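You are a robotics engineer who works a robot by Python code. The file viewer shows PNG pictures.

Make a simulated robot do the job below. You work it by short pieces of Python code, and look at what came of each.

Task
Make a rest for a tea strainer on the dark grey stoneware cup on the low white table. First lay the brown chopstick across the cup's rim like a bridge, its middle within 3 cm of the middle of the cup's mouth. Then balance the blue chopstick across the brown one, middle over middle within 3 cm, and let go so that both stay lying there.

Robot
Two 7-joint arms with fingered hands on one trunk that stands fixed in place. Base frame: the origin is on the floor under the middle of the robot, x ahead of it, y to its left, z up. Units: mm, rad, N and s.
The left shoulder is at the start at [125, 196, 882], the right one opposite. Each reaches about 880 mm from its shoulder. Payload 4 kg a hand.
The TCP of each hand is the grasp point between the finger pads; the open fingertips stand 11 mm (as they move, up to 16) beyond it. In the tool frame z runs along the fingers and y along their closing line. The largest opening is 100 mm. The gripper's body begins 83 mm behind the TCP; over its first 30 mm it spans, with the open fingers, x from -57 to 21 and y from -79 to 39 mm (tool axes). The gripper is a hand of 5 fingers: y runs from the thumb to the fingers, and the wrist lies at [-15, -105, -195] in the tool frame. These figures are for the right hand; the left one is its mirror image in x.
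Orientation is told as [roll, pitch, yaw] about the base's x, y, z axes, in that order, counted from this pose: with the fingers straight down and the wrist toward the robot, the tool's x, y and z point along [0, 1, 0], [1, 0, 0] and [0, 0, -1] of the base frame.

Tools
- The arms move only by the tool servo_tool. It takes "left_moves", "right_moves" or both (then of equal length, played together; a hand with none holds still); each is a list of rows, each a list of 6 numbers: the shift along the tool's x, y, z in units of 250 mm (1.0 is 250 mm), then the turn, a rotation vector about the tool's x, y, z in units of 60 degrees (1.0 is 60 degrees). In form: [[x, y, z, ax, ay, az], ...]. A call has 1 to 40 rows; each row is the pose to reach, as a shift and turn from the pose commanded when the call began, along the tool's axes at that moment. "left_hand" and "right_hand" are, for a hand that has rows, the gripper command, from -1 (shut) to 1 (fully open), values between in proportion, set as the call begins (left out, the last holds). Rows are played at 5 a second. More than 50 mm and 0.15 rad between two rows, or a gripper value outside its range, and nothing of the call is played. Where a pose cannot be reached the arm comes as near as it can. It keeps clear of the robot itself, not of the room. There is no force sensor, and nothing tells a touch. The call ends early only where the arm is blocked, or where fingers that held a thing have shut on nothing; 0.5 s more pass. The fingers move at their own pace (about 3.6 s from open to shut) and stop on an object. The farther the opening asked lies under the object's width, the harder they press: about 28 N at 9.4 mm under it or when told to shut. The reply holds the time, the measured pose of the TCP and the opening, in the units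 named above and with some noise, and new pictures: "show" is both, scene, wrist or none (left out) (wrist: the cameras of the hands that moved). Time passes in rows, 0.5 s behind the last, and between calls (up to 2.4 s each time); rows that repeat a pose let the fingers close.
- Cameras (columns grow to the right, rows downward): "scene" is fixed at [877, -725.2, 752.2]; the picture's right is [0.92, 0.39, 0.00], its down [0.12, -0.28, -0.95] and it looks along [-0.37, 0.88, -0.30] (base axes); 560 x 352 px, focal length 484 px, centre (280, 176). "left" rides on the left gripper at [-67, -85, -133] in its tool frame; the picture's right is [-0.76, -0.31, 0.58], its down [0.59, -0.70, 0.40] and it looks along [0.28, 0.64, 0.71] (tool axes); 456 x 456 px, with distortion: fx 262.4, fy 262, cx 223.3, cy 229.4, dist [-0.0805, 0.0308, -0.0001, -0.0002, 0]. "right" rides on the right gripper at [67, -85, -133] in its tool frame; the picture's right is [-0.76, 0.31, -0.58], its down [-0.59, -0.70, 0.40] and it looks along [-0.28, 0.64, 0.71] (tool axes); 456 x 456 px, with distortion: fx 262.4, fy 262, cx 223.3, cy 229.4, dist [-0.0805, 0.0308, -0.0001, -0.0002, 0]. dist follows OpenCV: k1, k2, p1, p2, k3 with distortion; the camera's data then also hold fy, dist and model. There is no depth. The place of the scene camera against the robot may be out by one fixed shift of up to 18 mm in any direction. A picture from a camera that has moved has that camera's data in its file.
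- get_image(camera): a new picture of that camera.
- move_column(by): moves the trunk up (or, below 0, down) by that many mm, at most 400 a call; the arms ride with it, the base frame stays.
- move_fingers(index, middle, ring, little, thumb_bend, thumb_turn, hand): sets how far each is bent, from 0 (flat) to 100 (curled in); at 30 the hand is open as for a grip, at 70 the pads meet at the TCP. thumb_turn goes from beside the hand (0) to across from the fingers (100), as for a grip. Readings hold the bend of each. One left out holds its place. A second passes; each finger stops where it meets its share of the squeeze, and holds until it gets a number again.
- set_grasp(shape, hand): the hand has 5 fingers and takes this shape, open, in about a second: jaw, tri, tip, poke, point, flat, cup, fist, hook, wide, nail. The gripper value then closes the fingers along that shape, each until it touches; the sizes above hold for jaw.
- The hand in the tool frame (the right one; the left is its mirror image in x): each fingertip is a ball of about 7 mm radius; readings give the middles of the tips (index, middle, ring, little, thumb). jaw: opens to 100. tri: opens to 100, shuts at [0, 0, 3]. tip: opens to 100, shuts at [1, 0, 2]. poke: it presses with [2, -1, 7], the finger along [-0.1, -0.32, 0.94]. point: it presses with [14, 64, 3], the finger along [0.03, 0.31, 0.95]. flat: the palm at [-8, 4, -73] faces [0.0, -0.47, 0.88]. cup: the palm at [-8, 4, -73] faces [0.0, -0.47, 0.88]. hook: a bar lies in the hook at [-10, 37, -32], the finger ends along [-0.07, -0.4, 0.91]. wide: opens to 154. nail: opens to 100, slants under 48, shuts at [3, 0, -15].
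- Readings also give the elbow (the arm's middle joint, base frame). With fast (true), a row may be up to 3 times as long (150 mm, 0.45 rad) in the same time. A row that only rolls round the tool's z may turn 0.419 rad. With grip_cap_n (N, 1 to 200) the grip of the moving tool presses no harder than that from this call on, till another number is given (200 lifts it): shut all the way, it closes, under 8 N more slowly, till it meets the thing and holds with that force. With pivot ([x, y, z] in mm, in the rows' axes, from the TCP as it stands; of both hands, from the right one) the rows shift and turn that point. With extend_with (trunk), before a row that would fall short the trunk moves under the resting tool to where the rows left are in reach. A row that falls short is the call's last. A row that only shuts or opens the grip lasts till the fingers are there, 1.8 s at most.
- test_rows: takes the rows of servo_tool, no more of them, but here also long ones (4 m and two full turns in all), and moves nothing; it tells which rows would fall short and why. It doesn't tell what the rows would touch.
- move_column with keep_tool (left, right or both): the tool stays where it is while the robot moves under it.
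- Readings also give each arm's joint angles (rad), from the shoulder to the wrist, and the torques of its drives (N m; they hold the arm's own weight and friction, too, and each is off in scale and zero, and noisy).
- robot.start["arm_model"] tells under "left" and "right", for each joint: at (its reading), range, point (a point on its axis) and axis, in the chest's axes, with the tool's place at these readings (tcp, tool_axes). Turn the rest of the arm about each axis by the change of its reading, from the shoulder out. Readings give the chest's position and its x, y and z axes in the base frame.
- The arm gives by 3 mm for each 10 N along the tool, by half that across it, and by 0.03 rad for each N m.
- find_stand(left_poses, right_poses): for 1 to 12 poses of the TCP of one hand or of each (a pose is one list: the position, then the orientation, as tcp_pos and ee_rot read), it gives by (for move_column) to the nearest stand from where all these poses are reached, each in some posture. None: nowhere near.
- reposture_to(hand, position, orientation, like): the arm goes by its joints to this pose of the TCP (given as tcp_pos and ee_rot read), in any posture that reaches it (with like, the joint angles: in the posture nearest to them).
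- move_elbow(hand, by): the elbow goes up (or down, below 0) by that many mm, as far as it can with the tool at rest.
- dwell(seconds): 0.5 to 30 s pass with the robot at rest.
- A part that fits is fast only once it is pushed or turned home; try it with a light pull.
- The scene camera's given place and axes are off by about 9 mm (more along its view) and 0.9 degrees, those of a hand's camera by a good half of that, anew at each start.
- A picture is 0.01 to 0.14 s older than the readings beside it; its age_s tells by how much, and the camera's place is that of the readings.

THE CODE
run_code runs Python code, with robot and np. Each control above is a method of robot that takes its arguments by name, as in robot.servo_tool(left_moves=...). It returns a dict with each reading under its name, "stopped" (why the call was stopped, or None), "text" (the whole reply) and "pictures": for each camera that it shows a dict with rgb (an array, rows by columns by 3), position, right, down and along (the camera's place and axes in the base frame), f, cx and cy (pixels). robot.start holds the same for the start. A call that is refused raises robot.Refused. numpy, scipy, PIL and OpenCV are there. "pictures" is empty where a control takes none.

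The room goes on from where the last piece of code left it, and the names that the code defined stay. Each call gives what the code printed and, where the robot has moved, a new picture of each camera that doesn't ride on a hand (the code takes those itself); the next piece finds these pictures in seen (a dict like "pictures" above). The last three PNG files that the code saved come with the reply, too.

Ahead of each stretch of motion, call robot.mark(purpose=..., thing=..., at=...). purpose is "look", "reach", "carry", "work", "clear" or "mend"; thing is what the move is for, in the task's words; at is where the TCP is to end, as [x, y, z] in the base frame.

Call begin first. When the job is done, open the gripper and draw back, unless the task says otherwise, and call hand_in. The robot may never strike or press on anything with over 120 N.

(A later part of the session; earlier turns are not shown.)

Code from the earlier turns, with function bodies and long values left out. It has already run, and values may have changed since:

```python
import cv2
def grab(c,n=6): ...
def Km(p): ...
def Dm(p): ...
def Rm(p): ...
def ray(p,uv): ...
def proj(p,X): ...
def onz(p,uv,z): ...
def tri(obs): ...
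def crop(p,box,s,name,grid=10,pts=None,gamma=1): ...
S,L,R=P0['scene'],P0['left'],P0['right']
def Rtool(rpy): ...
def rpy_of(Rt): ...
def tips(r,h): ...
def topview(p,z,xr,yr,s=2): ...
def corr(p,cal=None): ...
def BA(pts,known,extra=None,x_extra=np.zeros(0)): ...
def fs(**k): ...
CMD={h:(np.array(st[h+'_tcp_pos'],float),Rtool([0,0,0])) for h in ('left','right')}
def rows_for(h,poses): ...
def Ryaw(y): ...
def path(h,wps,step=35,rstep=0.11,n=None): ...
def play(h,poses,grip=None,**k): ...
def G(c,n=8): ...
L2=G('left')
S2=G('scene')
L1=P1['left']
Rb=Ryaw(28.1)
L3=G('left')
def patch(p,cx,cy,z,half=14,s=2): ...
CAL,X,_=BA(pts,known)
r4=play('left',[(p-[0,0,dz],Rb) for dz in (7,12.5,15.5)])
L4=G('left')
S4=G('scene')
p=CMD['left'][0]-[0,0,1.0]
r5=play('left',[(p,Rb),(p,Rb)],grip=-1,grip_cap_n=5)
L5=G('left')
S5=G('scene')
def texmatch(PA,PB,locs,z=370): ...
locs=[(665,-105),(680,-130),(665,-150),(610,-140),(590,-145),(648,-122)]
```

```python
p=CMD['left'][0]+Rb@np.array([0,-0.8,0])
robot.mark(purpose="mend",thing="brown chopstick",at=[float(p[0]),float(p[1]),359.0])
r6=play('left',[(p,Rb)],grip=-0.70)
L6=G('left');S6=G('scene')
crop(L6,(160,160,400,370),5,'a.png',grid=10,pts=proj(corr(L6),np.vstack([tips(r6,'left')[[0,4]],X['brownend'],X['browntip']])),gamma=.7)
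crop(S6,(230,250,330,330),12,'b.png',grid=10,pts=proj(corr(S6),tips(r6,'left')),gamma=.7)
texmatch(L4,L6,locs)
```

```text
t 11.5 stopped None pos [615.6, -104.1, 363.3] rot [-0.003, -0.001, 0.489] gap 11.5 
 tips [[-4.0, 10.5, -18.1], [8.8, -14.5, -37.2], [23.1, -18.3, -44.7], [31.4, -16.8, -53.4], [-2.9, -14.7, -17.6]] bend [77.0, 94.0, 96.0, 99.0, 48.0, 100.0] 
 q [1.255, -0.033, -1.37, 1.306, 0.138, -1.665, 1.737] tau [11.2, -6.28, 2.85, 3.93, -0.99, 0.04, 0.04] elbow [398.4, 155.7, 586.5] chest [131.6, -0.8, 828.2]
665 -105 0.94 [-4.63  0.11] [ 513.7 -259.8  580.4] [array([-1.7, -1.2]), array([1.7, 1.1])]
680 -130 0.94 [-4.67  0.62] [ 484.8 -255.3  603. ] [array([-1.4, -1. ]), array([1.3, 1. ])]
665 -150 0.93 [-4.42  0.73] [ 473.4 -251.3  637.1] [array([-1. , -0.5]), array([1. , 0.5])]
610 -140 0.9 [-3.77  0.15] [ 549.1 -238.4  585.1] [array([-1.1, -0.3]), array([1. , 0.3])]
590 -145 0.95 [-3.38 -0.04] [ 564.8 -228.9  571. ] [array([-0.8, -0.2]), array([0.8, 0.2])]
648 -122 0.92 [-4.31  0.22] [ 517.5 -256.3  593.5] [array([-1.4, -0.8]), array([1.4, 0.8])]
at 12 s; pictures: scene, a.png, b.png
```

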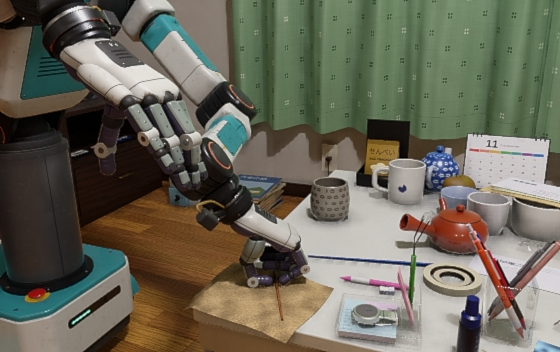

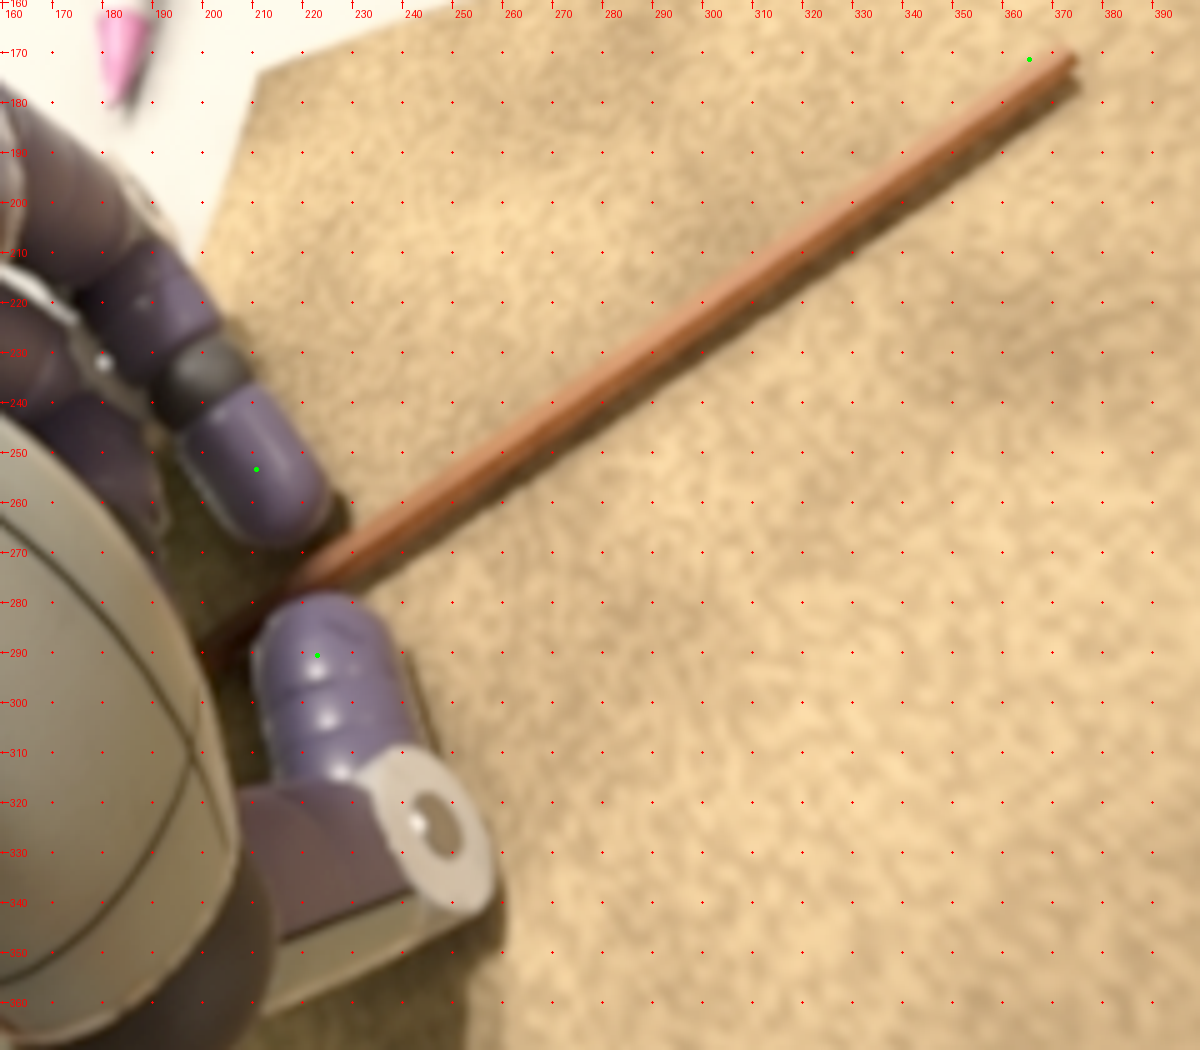

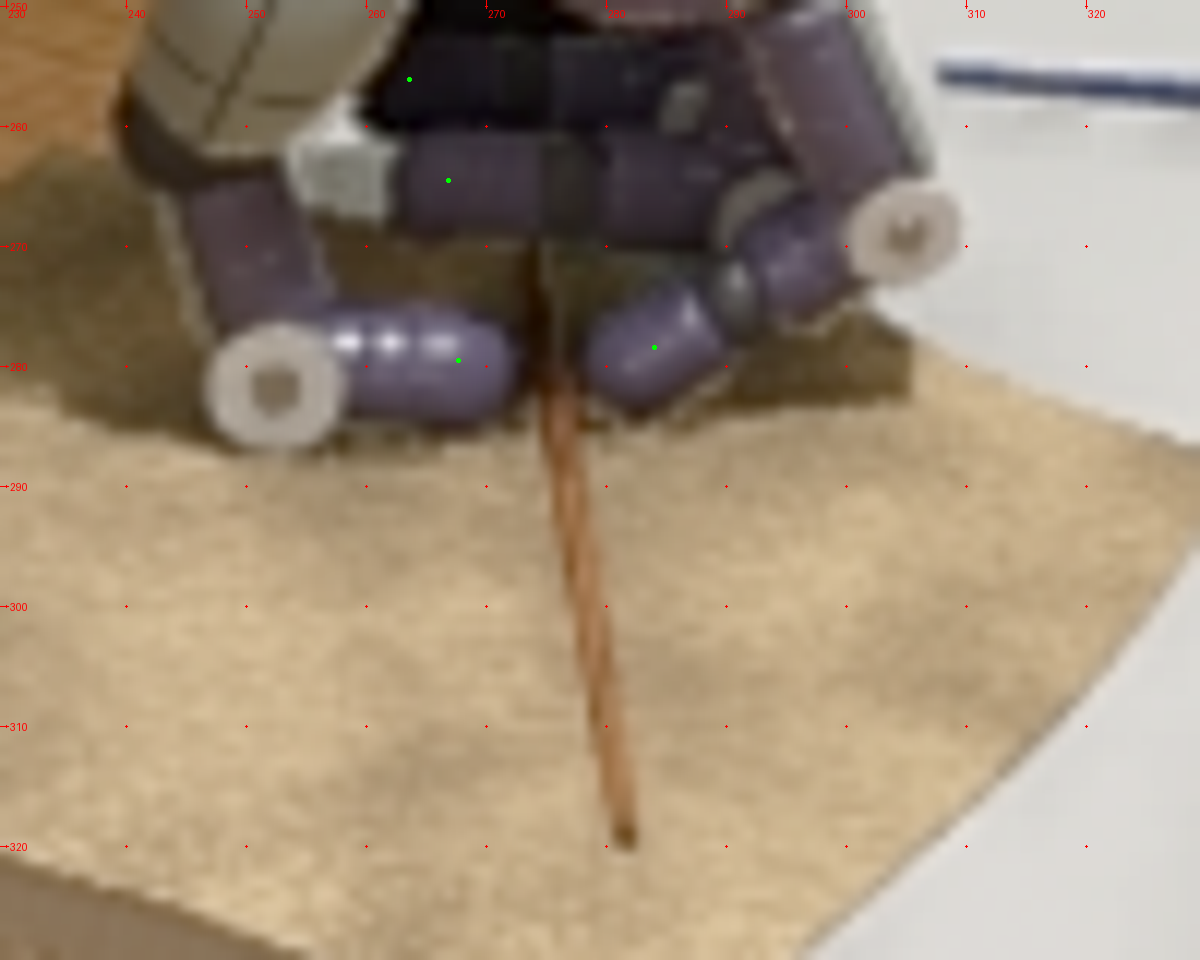

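```python
def plane(p,a,b):
    n=np.cross(ray(p,a),ray(p,b)); n/=np.linalg.norm(n); return n,n@p['position']
def line3(pa,a1,a2,pb,b1,b2,near):
    n1,c1=plane(pa,a1,a2);n2,c2=plane(pb,b1,b2); u=np.cross(n1,n2);u/=np.linalg.norm(u)
    return np.linalg.solve(np.array([n1,n2,u]),[c1,c2,u@near]),u
for (Sx,Lx,rx,ts,tl_,is_,il,ss,sl) in [(S4,L4,r4,(266.7,280.3),(226,295.3),(286.8,279.3),(211.7,252),[(277.3,285),(283.6,318.3)],[(230,270.3),(366.3,173.3)]),
   (S5,L5,r5,(271,280),(222.3,285.3),(279.6,278.6),(217,264),[(276.2,285),(280.6,319.3)],[(235,269.7),(375.3,176.5)]),
   (S6,L6,r6,(267.3,280),(224.5,292),(282.7,279.7),(214.5,258),[(276.4,285),(281.5,319.3)],[(230,270.2),(374,171)])]:
    a,b=corr(Sx),corr(Lx)
    th,e1=tri([(a,ts),(b,tl_)]); ix,e2=tri([(a,is_),(b,il)])
    q,u_=line3(a,*ss,b,*sl,(th+ix)/2)
    T=lambda W:(Rb.T@(W-rx['left_tcp_pos'])).round(1)
    print('thumb',T(th),th[2].round(1),e1,'index',T(ix),ix[2].round(1),e2,'stick',T(q),q[2].round(1),(Rb.T@u_).round(3))
for _ in range(3):
    g=robot.get_image(camera='left'); print({k:g[k] for k in g if k.startswith('left_')})
```

```text
thumb [ -2.9 -15.8 -16.1] 380.4 [array([ 0.2, -0.2]), array([0.6, 0.5])] index [ -3.6  15.1 -15.7] 380.0 [array([ 0.1, -0.2]), array([0.4, 0.2])] stick [ -3.2  -0.7 -11.8] 376.1 [-1.    -0.003 -0.002]
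thumb [ -2.6  -9.2 -15.7] 380.2 [array([ 0.2, -0.2]), array([0.7, 0.5])] index [ -5.2   3.7 -18.2] 382.7 [array([ 0., -0.]), array([0.1, 0. ])] stick [ -3.9  -2.2 -11.9] 376.4 [-1.    -0.03   0.006]
thumb [ -3.  -15.5 -16.9] 380.2 [array([-0.,  0.]), array([-0.1, -0.1])] index [ -3.8   8.1 -15.8] 379.1 [array([-0.1,  0.1]), array([-0.4, -0.2])] stick [ -3.5  -2.  -10.5] 373.8 [-1.    -0.021 -0.003]
{}
{}
{}
at 12 s; pictures: none, as the robot has not moved
```

```python
p=CMD['left'][0]
robot.mark(purpose="mend",thing="brown chopstick",at=[float(v) for v in p])
r7=play('left',[(p,Rb)],grip=-0.98,grip_cap_n=5)
L7=G('left');S7=G('scene')
crop(L7,(160,160,400,370),5,'a.png',grid=10,pts=proj(corr(L7),np.vstack([tips(r7,'left')[[0,4]],X['brownend'],X['browntip']])),gamma=.7)
crop(S7,(230,250,330,330),12,'b.png',grid=10,pts=proj(corr(S7),tips(r7,'left')),gamma=.7)
texmatch(L6,L7,locs)
```

```text
t 12.8 stopped None pos [614.5, -103.5, 363.7] rot [-0.005, -0.001, 0.489] gap 0.0 
 tips [[-5.3, 5.3, -18.0], [8.8, -14.5, -37.2], [23.0, -17.5, -44.4], [32.8, -16.9, -53.3], [-2.8, -8.4, -16.0]] bend [79.0, 94.0, 96.0, 99.0, 47.0, 100.0] 
 q [1.255, -0.033, -1.37, 1.307, 0.138, -1.665, 1.735] tau [10.79, -5.72, 2.37, 4.21, -0.74, 0.02, 0.04] elbow [398.4, 155.7, 586.5] chest [131.5, -0.8, 828.2]
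665 -105 0.93 [4.22 2.03] [ 550.4 -219.3  525.3] [array([ 3.4, -0.2]), array([-3.5,  0.2])]
680 -130 0.92 [3.37 1.13] [ 531.2 -223.   543.5] [array([2., 0.]), array([-2.1, -0. ])]
665 -150 0.94 [2.71 1.28] [ 511.1 -228.6  578.3] [array([ 0.7, -0.3]), array([-0.7,  0.3])]
610 -140 0.72 [3.59 3.56] [ 565.7 -207.9  518.6] [array([ 2.6, -1.9]), array([-2.7,  2.1])]
590 -145 0.92 [3.32 4.52] [ 570.5 -204.1  511.8] [array([ 3.5, -3.6]), array([-3.8,  3.9])]
648 -122 0.93 [3.84 2.22] [ 551.3 -218.5  530.6] [array([ 2.5, -0.7]), array([-2.6,  0.7])]
at 13 s; pictures: scene, a.png, b.png
```

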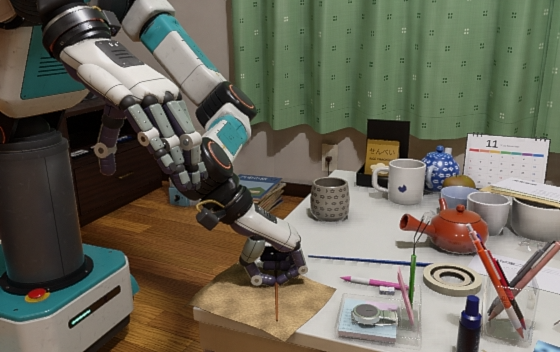

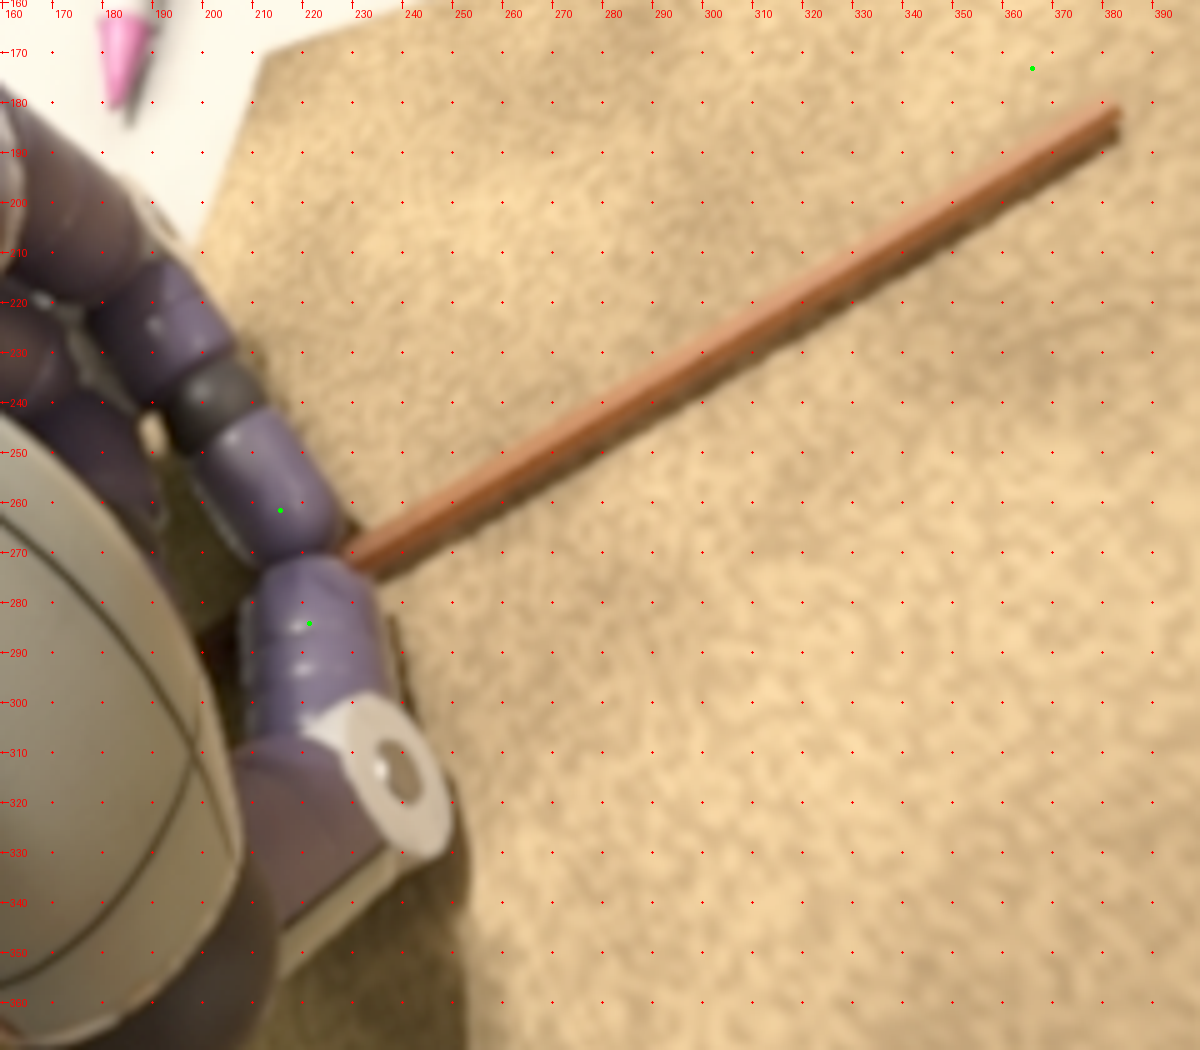

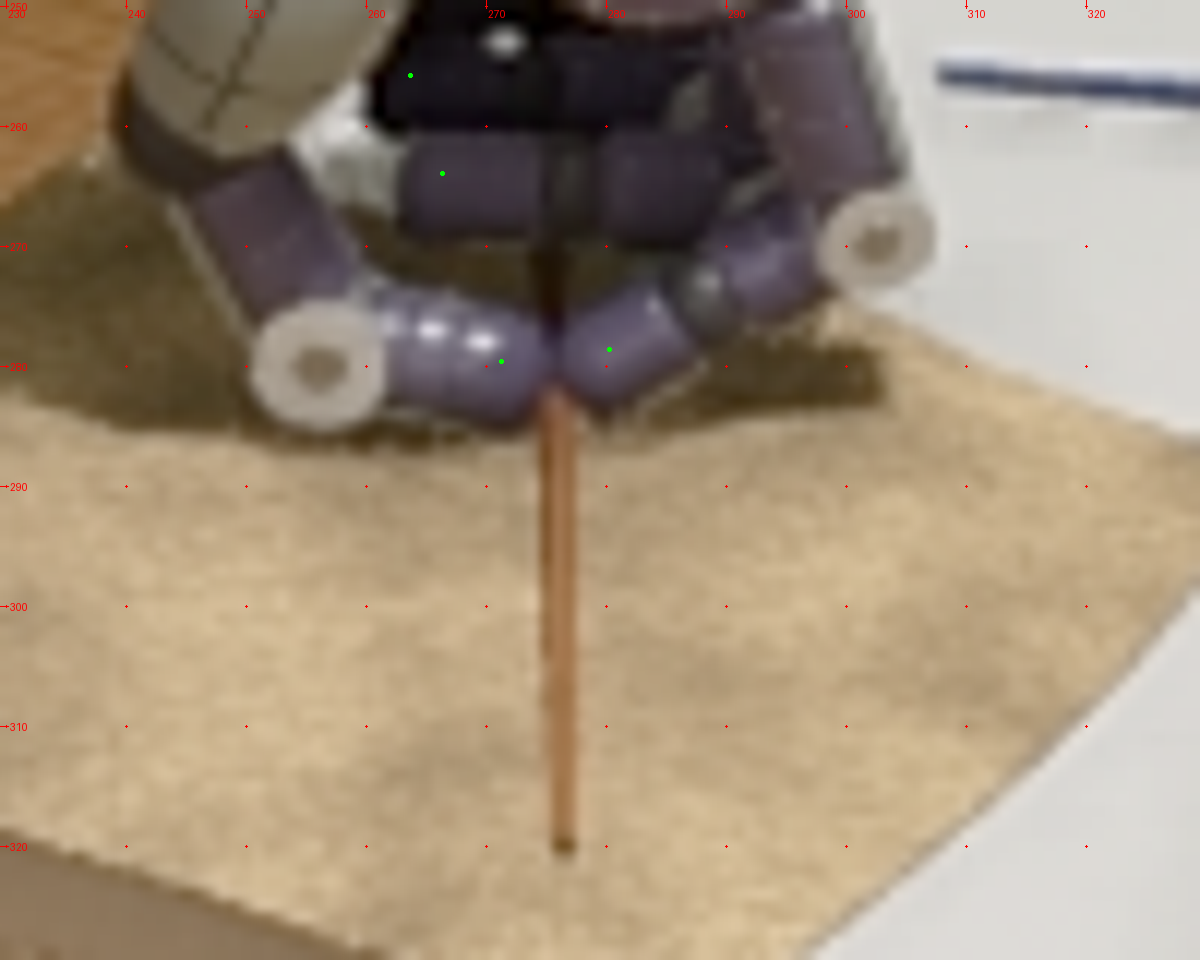

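```python
p=CMD['left'][0]
robot.mark(purpose="carry",thing="brown chopstick",at=[610,196,438])
r8=play('left',[(p+[0,0,dz],Rb) for dz in (6,14,22)])
L8=G('left');S8=G('scene')
crop(L8,(160,140,420,370),5,'a.png',grid=10,pts=proj(corr(L8),np.vstack([tips(r8,'left')[[0,4]]])),gamma=.7)
crop(S8,(170,220,350,350),8,'b.png',grid=10,pts=proj(corr(S8),tips(r8,'left')),gamma=.7)
```

```text
t 13.9 stopped None pos [614.5, -102.8, 384.0] rot [-0.003, -0.001, 0.489] gap 0.0 
 tips [[-4.8, 3.9, -18.8], [8.1, -16.0, -47.2], [22.6, -19.7, -53.6], [32.2, -16.4, -59.8], [-2.4, -8.8, -14.7]] bend [80.0, 100.0, 100.0, 100.0, 48.0, 100.0] 
 q [1.271, -0.024, -1.347, 1.361, 0.148, -1.717, 1.717] tau [11.19, -6.17, 2.73, 3.81, -0.94, -0.02, 0.05] elbow [403.8, 156.8, 593.1] chest [131.6, -0.8, 828.2]
at 14 s; pictures: scene, a.png, b.png
```

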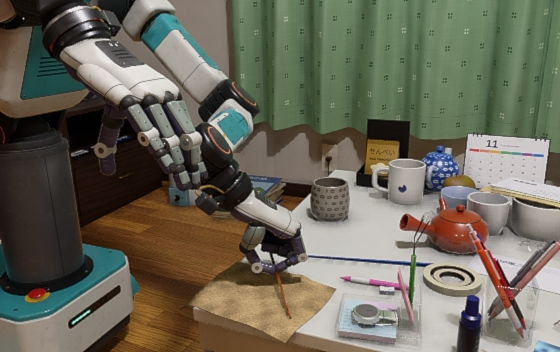

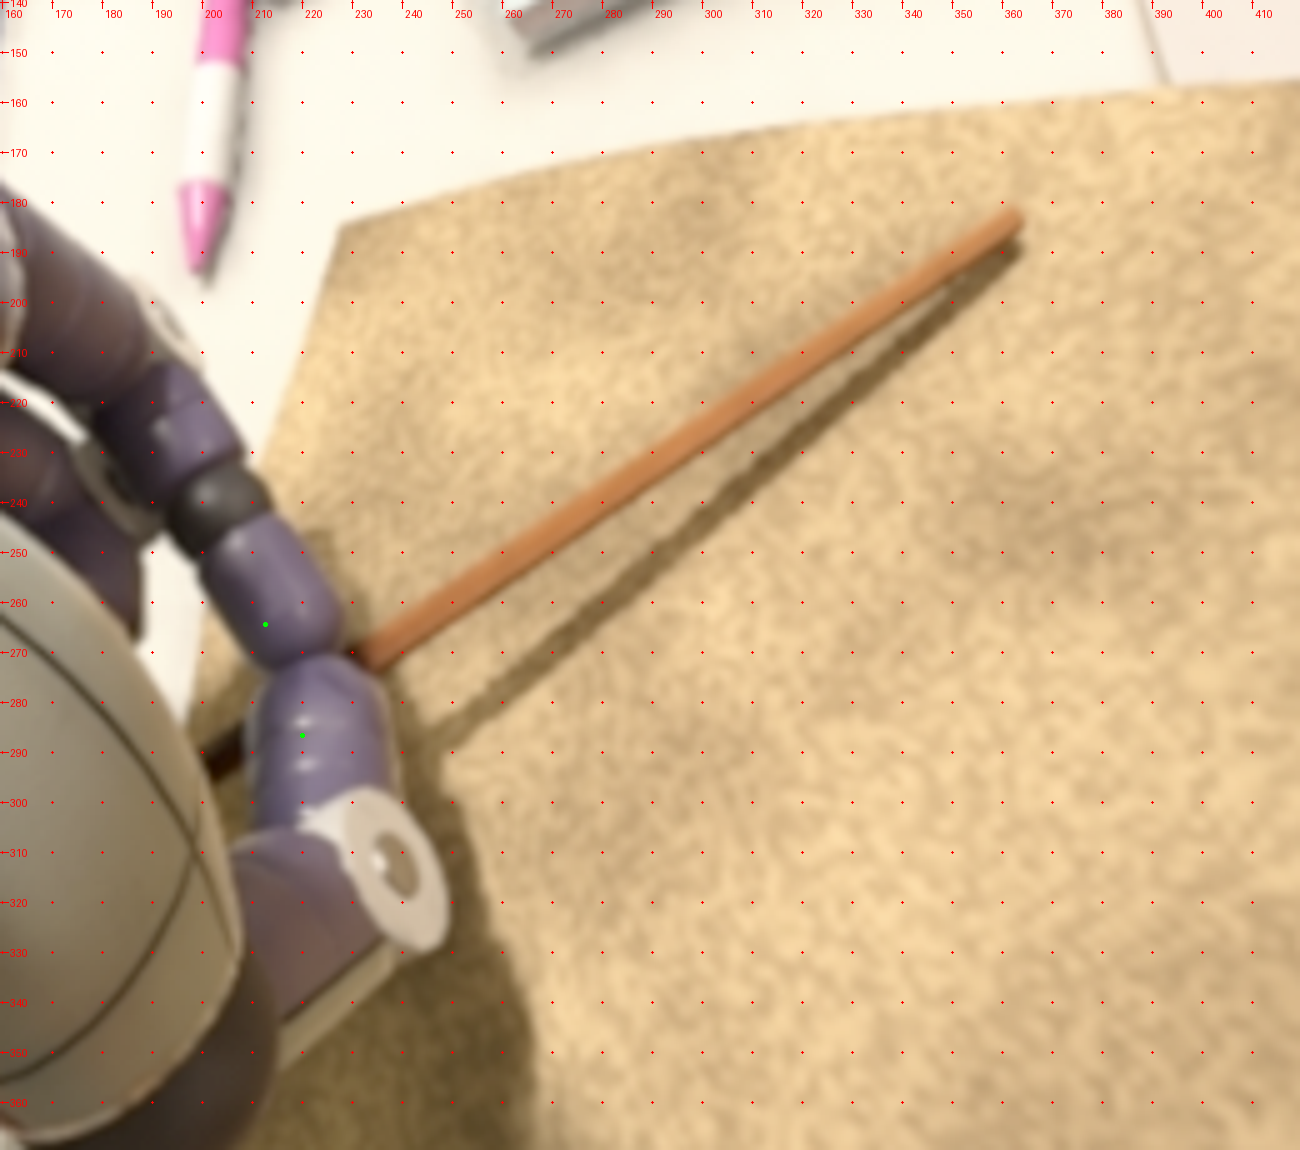

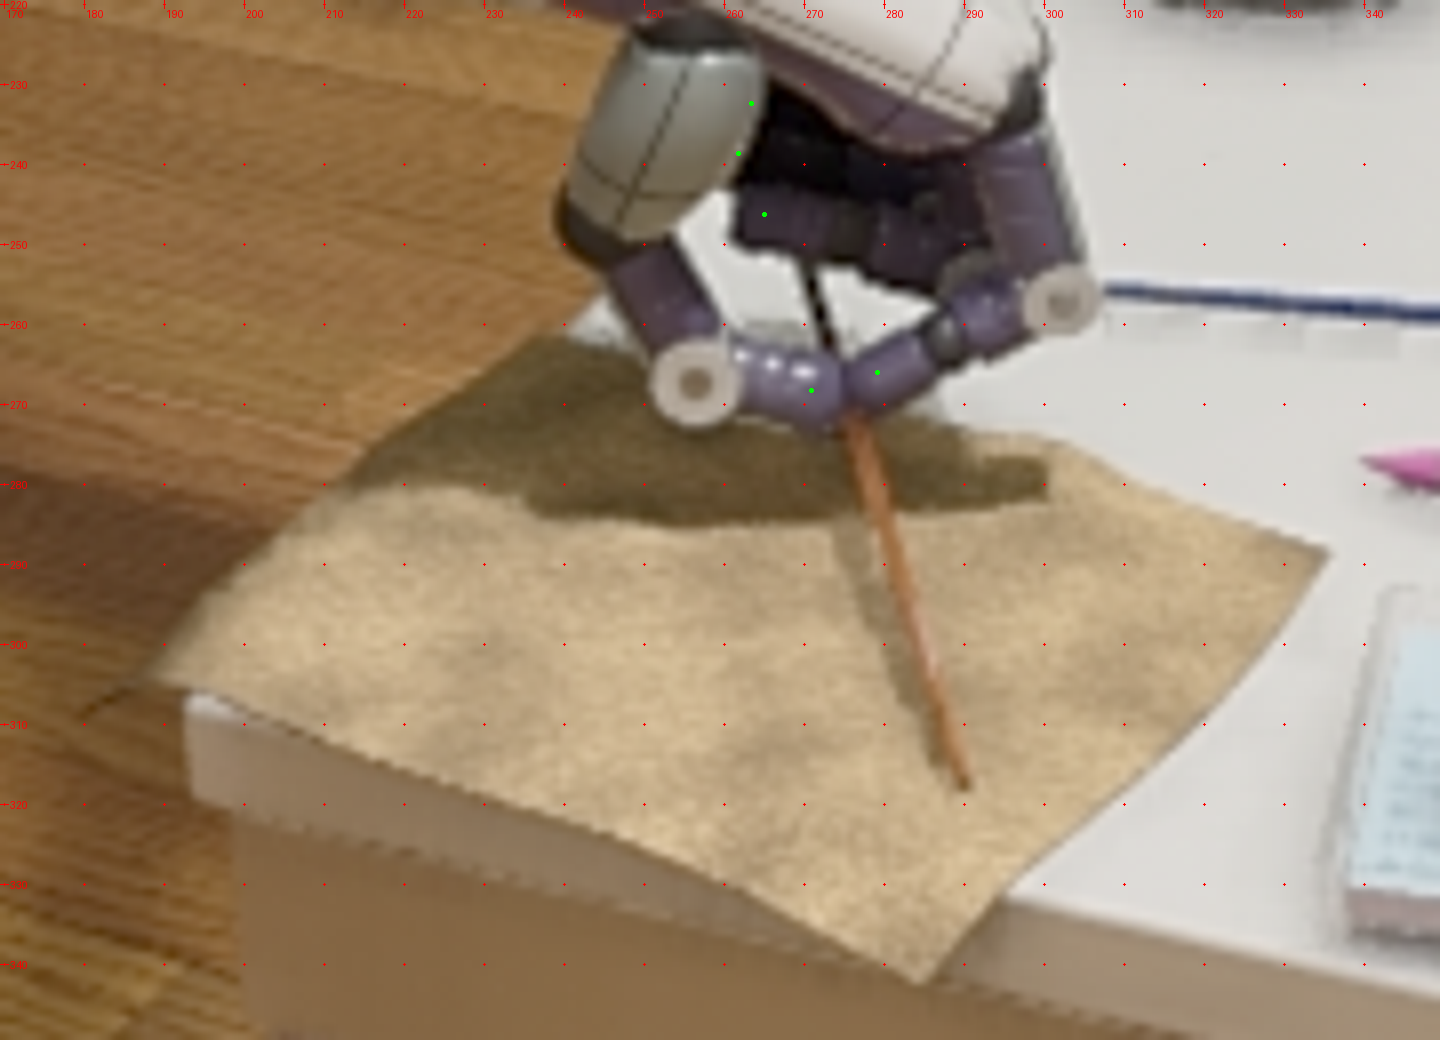

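```python
p=CMD['left'][0]
r9=play('left',[(p+[0,0,dz],Rb) for dz in (8,16)])
L9=G('left');S9=G('scene')
crop(L9,(160,140,420,370),5,'a.png',grid=10,pts=proj(corr(L9),np.vstack([tips(r9,'left')[[0,4]]])),gamma=.7)
crop(S9,(220,220,340,340),10,'b.png',grid=10,pts=proj(corr(S9),tips(r9,'left')),gamma=.7)
crop(L1,(225,335,300,410),14,'c.png',gamma=.6)
```

```text
t 14.9 stopped None pos [614.6, -104.4, 401.9] rot [-0.005, -0.001, 0.489] gap 0.0 
 tips [[-5.2, 3.9, -17.2], [8.5, -15.7, -45.1], [22.6, -19.7, -53.6], [32.2, -16.4, -59.8], [-3.6, -8.2, -16.8]] bend [80.0, 100.0, 100.0, 100.0, 97.0, 100.0] 
 q [1.297, -0.016, -1.346, 1.401, 0.175, -1.756, 1.717] tau [11.34, -6.11, 2.68, 3.7, -0.94, 0.02, -0.02] elbow [410.9, 159.1, 600.9] chest [131.6, -0.9, 828.2]
at 15 s; pictures: scene, a.png, b.png, c.png
```

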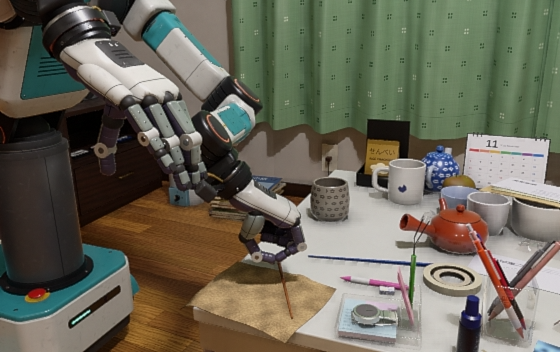

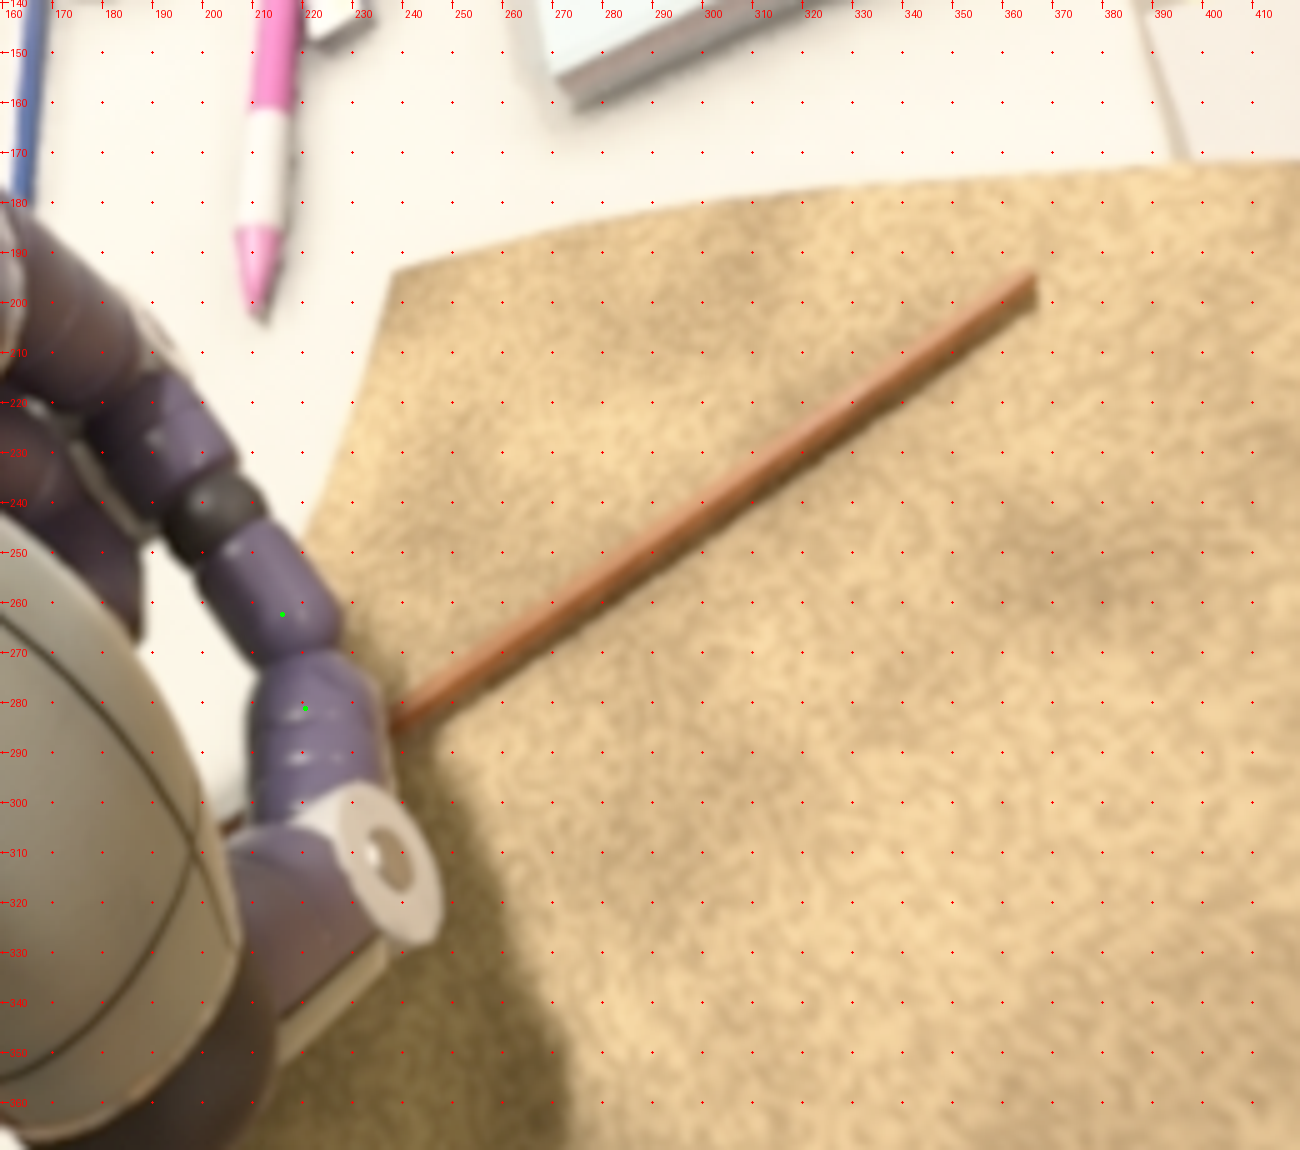

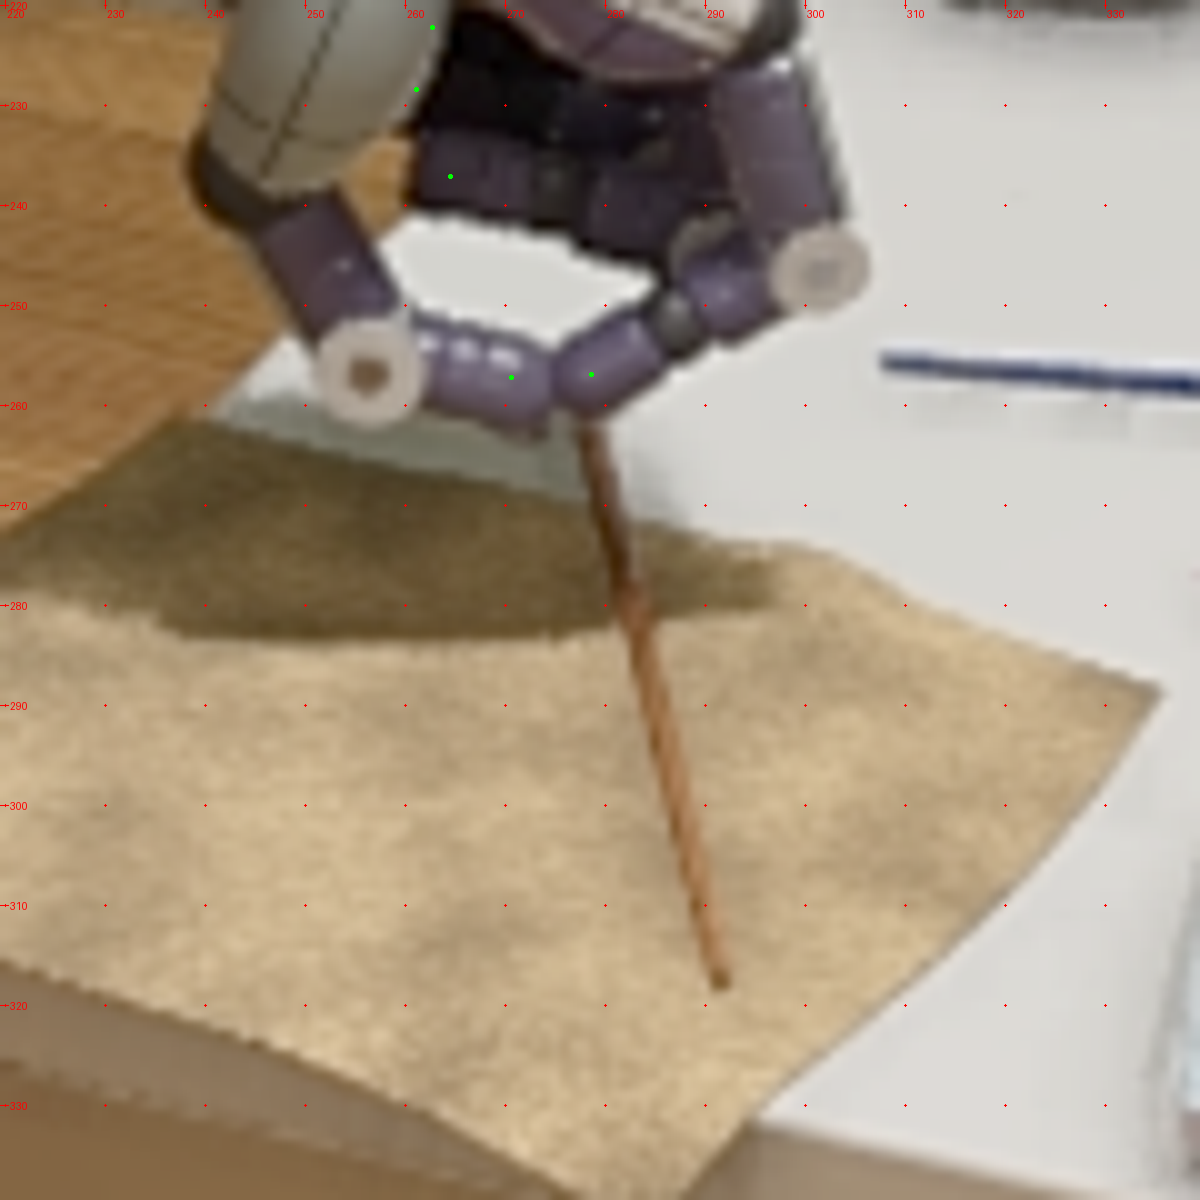

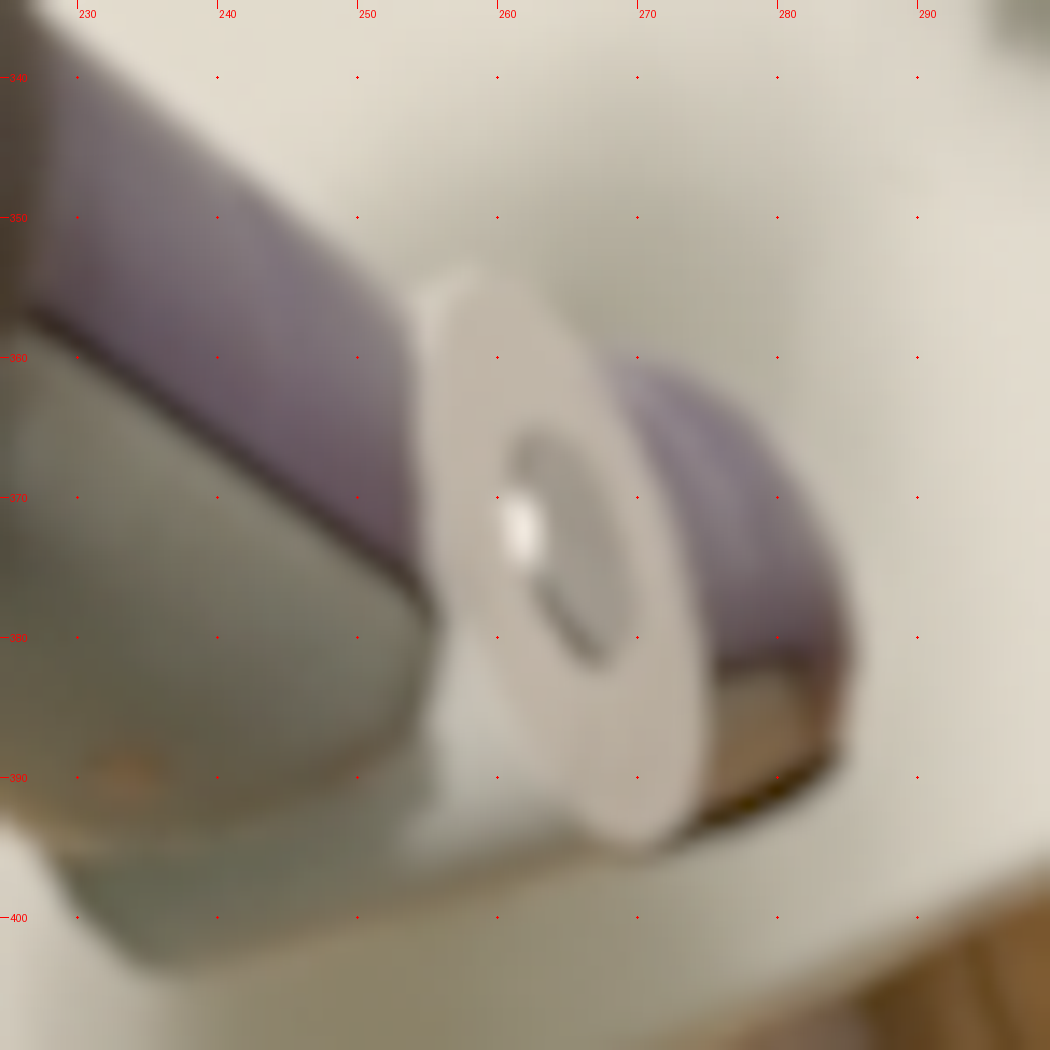

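```python
def profile(p,A,B,f,hw=9,ln=0.03):
    # mean cross profile in mm (perpendicular to stick and view)
    u=(B-A)/np.linalg.norm(B-A); t=np.arange(-hw,hw+.01,.2); out=[]
    for ff in np.linspace(f-ln,f+ln,15):
        C=A+ff*(B-A); v=C-p['position']; n=np.cross(u,v); n/=np.linalg.norm(n)
        if n[2]<0:n=-n
        uv=proj(p,C+t[:,None]*n).astype(np.float32)
        out.append(cv2.remap(p['rgb'].astype(np.float32),uv[None,:,0],uv[None,:,1],cv2.INTER_CUBIC)[0])
    return t,np.mean(out,0),np.degrees(np.arcsin(n[2])),np.linalg.norm(v)
def width(t,s):
    bg=np.interp(t,[t[4],t[-5]],[s[:9].mean(),s[-9:].mean()]); e=s-bg; e=e/e[np.abs(e).argmax()]
    i=np.where(e>.5)[0]; a=np.interp(.5,e[i[0]-1:i[0]+1],t[i[0]-1:i[0]+1]); b=np.interp(.5,e[i[-1]:i[-1]+2][::-1],t[i[-1]:i[-1]+2][::-1])
    return round(b-a,2),round((a+b)/2,2)
for nm,p,fr in (('L2',L2,np.arange(.06,.96,.11)),('L1',L1,(.1,.3,.5,.7)),('L0',L,(.1,.3,.5,.8)),('S',S,(.25,.5,.7,.9))):
    for f in fr:
        t,pr,ang,dist=profile(corr(p),X['blueend'],X['bluetip'],f,hw=10)
        print('blue',nm,round(f,2),width(t,pr[:,0]),round(ang),round(dist),pr[pr[:,0].argmin()].round())
for f in (.05,.1):
    t,pr,ang,dist=profile(corr(L2),X['brownend'],X['browntip'],f,ln=.02)
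    print('brown',f,width(t,pr[:,0]-pr[:,1]),ang)
for f in np.arange(.25,.9,.1):
    t,pr,ang,dist=profile(corr(L2),X['brownend'],X['browntip'],f,ln=.04)
    print('brown',f,width(t,pr[:,0]-1.2*pr[:,1]),ang)
crop(S9,(255,243,295,273),30,'a.png',grid=5,gamma=.6)
crop(S2,(255,185,315,215),24,'b.png',grid=5,gamma=.6)
crop(L2,(278,300,348,355),16,'c.png',grid=5,gamma=1)
```

```text
blue L2 0.06 (np.float64(6.08), np.float64(-0.11)) 27 389 [ 78.  98. 150.]
blue L2 0.17 (np.float64(6.3), np.float64(-0.03)) 27 372 [ 78. 102. 162.]
blue L2 0.28 (np.float64(5.91), np.float64(0.02)) 27 356 [ 79. 102. 160.]
blue L2 0.39 (np.float64(5.52), np.float64(-0.11)) 27 340 [ 75.  99. 154.]
blue L2 0.5 (np.float64(5.31), np.float64(-0.03)) 27 326 [ 69.  94. 150.]
blue L2 0.61 (np.float64(4.87), np.float64(-0.1)) 27 312 [ 69.  92. 145.]
blue L2 0.72 (np.float64(4.57), np.float64(-0.01)) 27 300 [ 62.  85. 135.]
blue L2 0.83 (np.float64(4.12), np.float64(-0.03)) 27 289 [ 65.  83. 132.]
blue L2 0.94 (np.float64(3.83), np.float64(0.06)) 27 280 [ 63.  83. 130.]
blue L1 0.1 (np.float64(6.75), np.float64(-0.01)) 31 460 [ 48.  69. 116.]
blue L1 0.3 (np.float64(6.57), np.float64(-0.64)) 31 436 [ 48.  63. 101.]
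blue L1 0.5 (np.float64(6.17), np.float64(-1.15)) 31 414 [49. 62. 94.]
blue L1 0.7 (np.float64(5.51), np.float64(-1.87)) 31 396 [62. 66. 84.]
blue L0 0.1 (np.float64(6.58), np.float64(-1.99)) 27 502 [ 47.  67. 110.]
blue L0 0.3 (np.float64(5.94), np.float64(-2.53)) 27 480 [ 50.  65. 104.]
blue L0 0.5 (np.float64(5.73), np.float64(-3.05)) 27 460 [ 60.  72. 104.]
blue L0 0.8 (np.float64(4.64), np.float64(-3.77)) 27 437 [ 76.  79. 100.]
blue S 0.25 (np.float64(5.38), np.float64(-0.61)) 63 846 [16. 29. 64.]
blue S 0.5 (np.float64(4.66), np.float64(-0.71)) 63 844 [19. 30. 65.]
blue S 0.7 (np.float64(3.79), np.float64(-0.82)) 63 845 [33. 38. 62.]
blue S 0.9 (np.float64(3.42), np.float64(-0.81)) 63 848 [44. 47. 66.]
brown 0.05 (np.float64(5.18), np.float64(0.33)) 15.105001391895016
brown 0.1 (np.float64(5.16), np.float64(0.38)) 15.105001391895037
brown 0.25 (np.float64(5.64), np.float64(0.24)) 15.105001391895016
brown 0.35 (np.float64(5.35), np.float64(0.24)) 15.105001391895037
brown 0.44999999999999996 (np.float64(5.21), np.float64(0.29)) 15.105001391895032
brown 0.5499999999999999 (np.float64(5.08), np.float64(0.34)) 15.105001391895025
brown 0.6499999999999999 (np.float64(4.94), np.float64(0.42)) 15.105001391895016
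brown 0.7499999999999999 (np.float64(4.68), np.float64(0.36)) 15.105001391895032
brown 0.8499999999999999 (np.float64(4.43), np.float64(0.39)) 15.105001391895025
at 15 s; pictures: a.png, b.png, c.png
```

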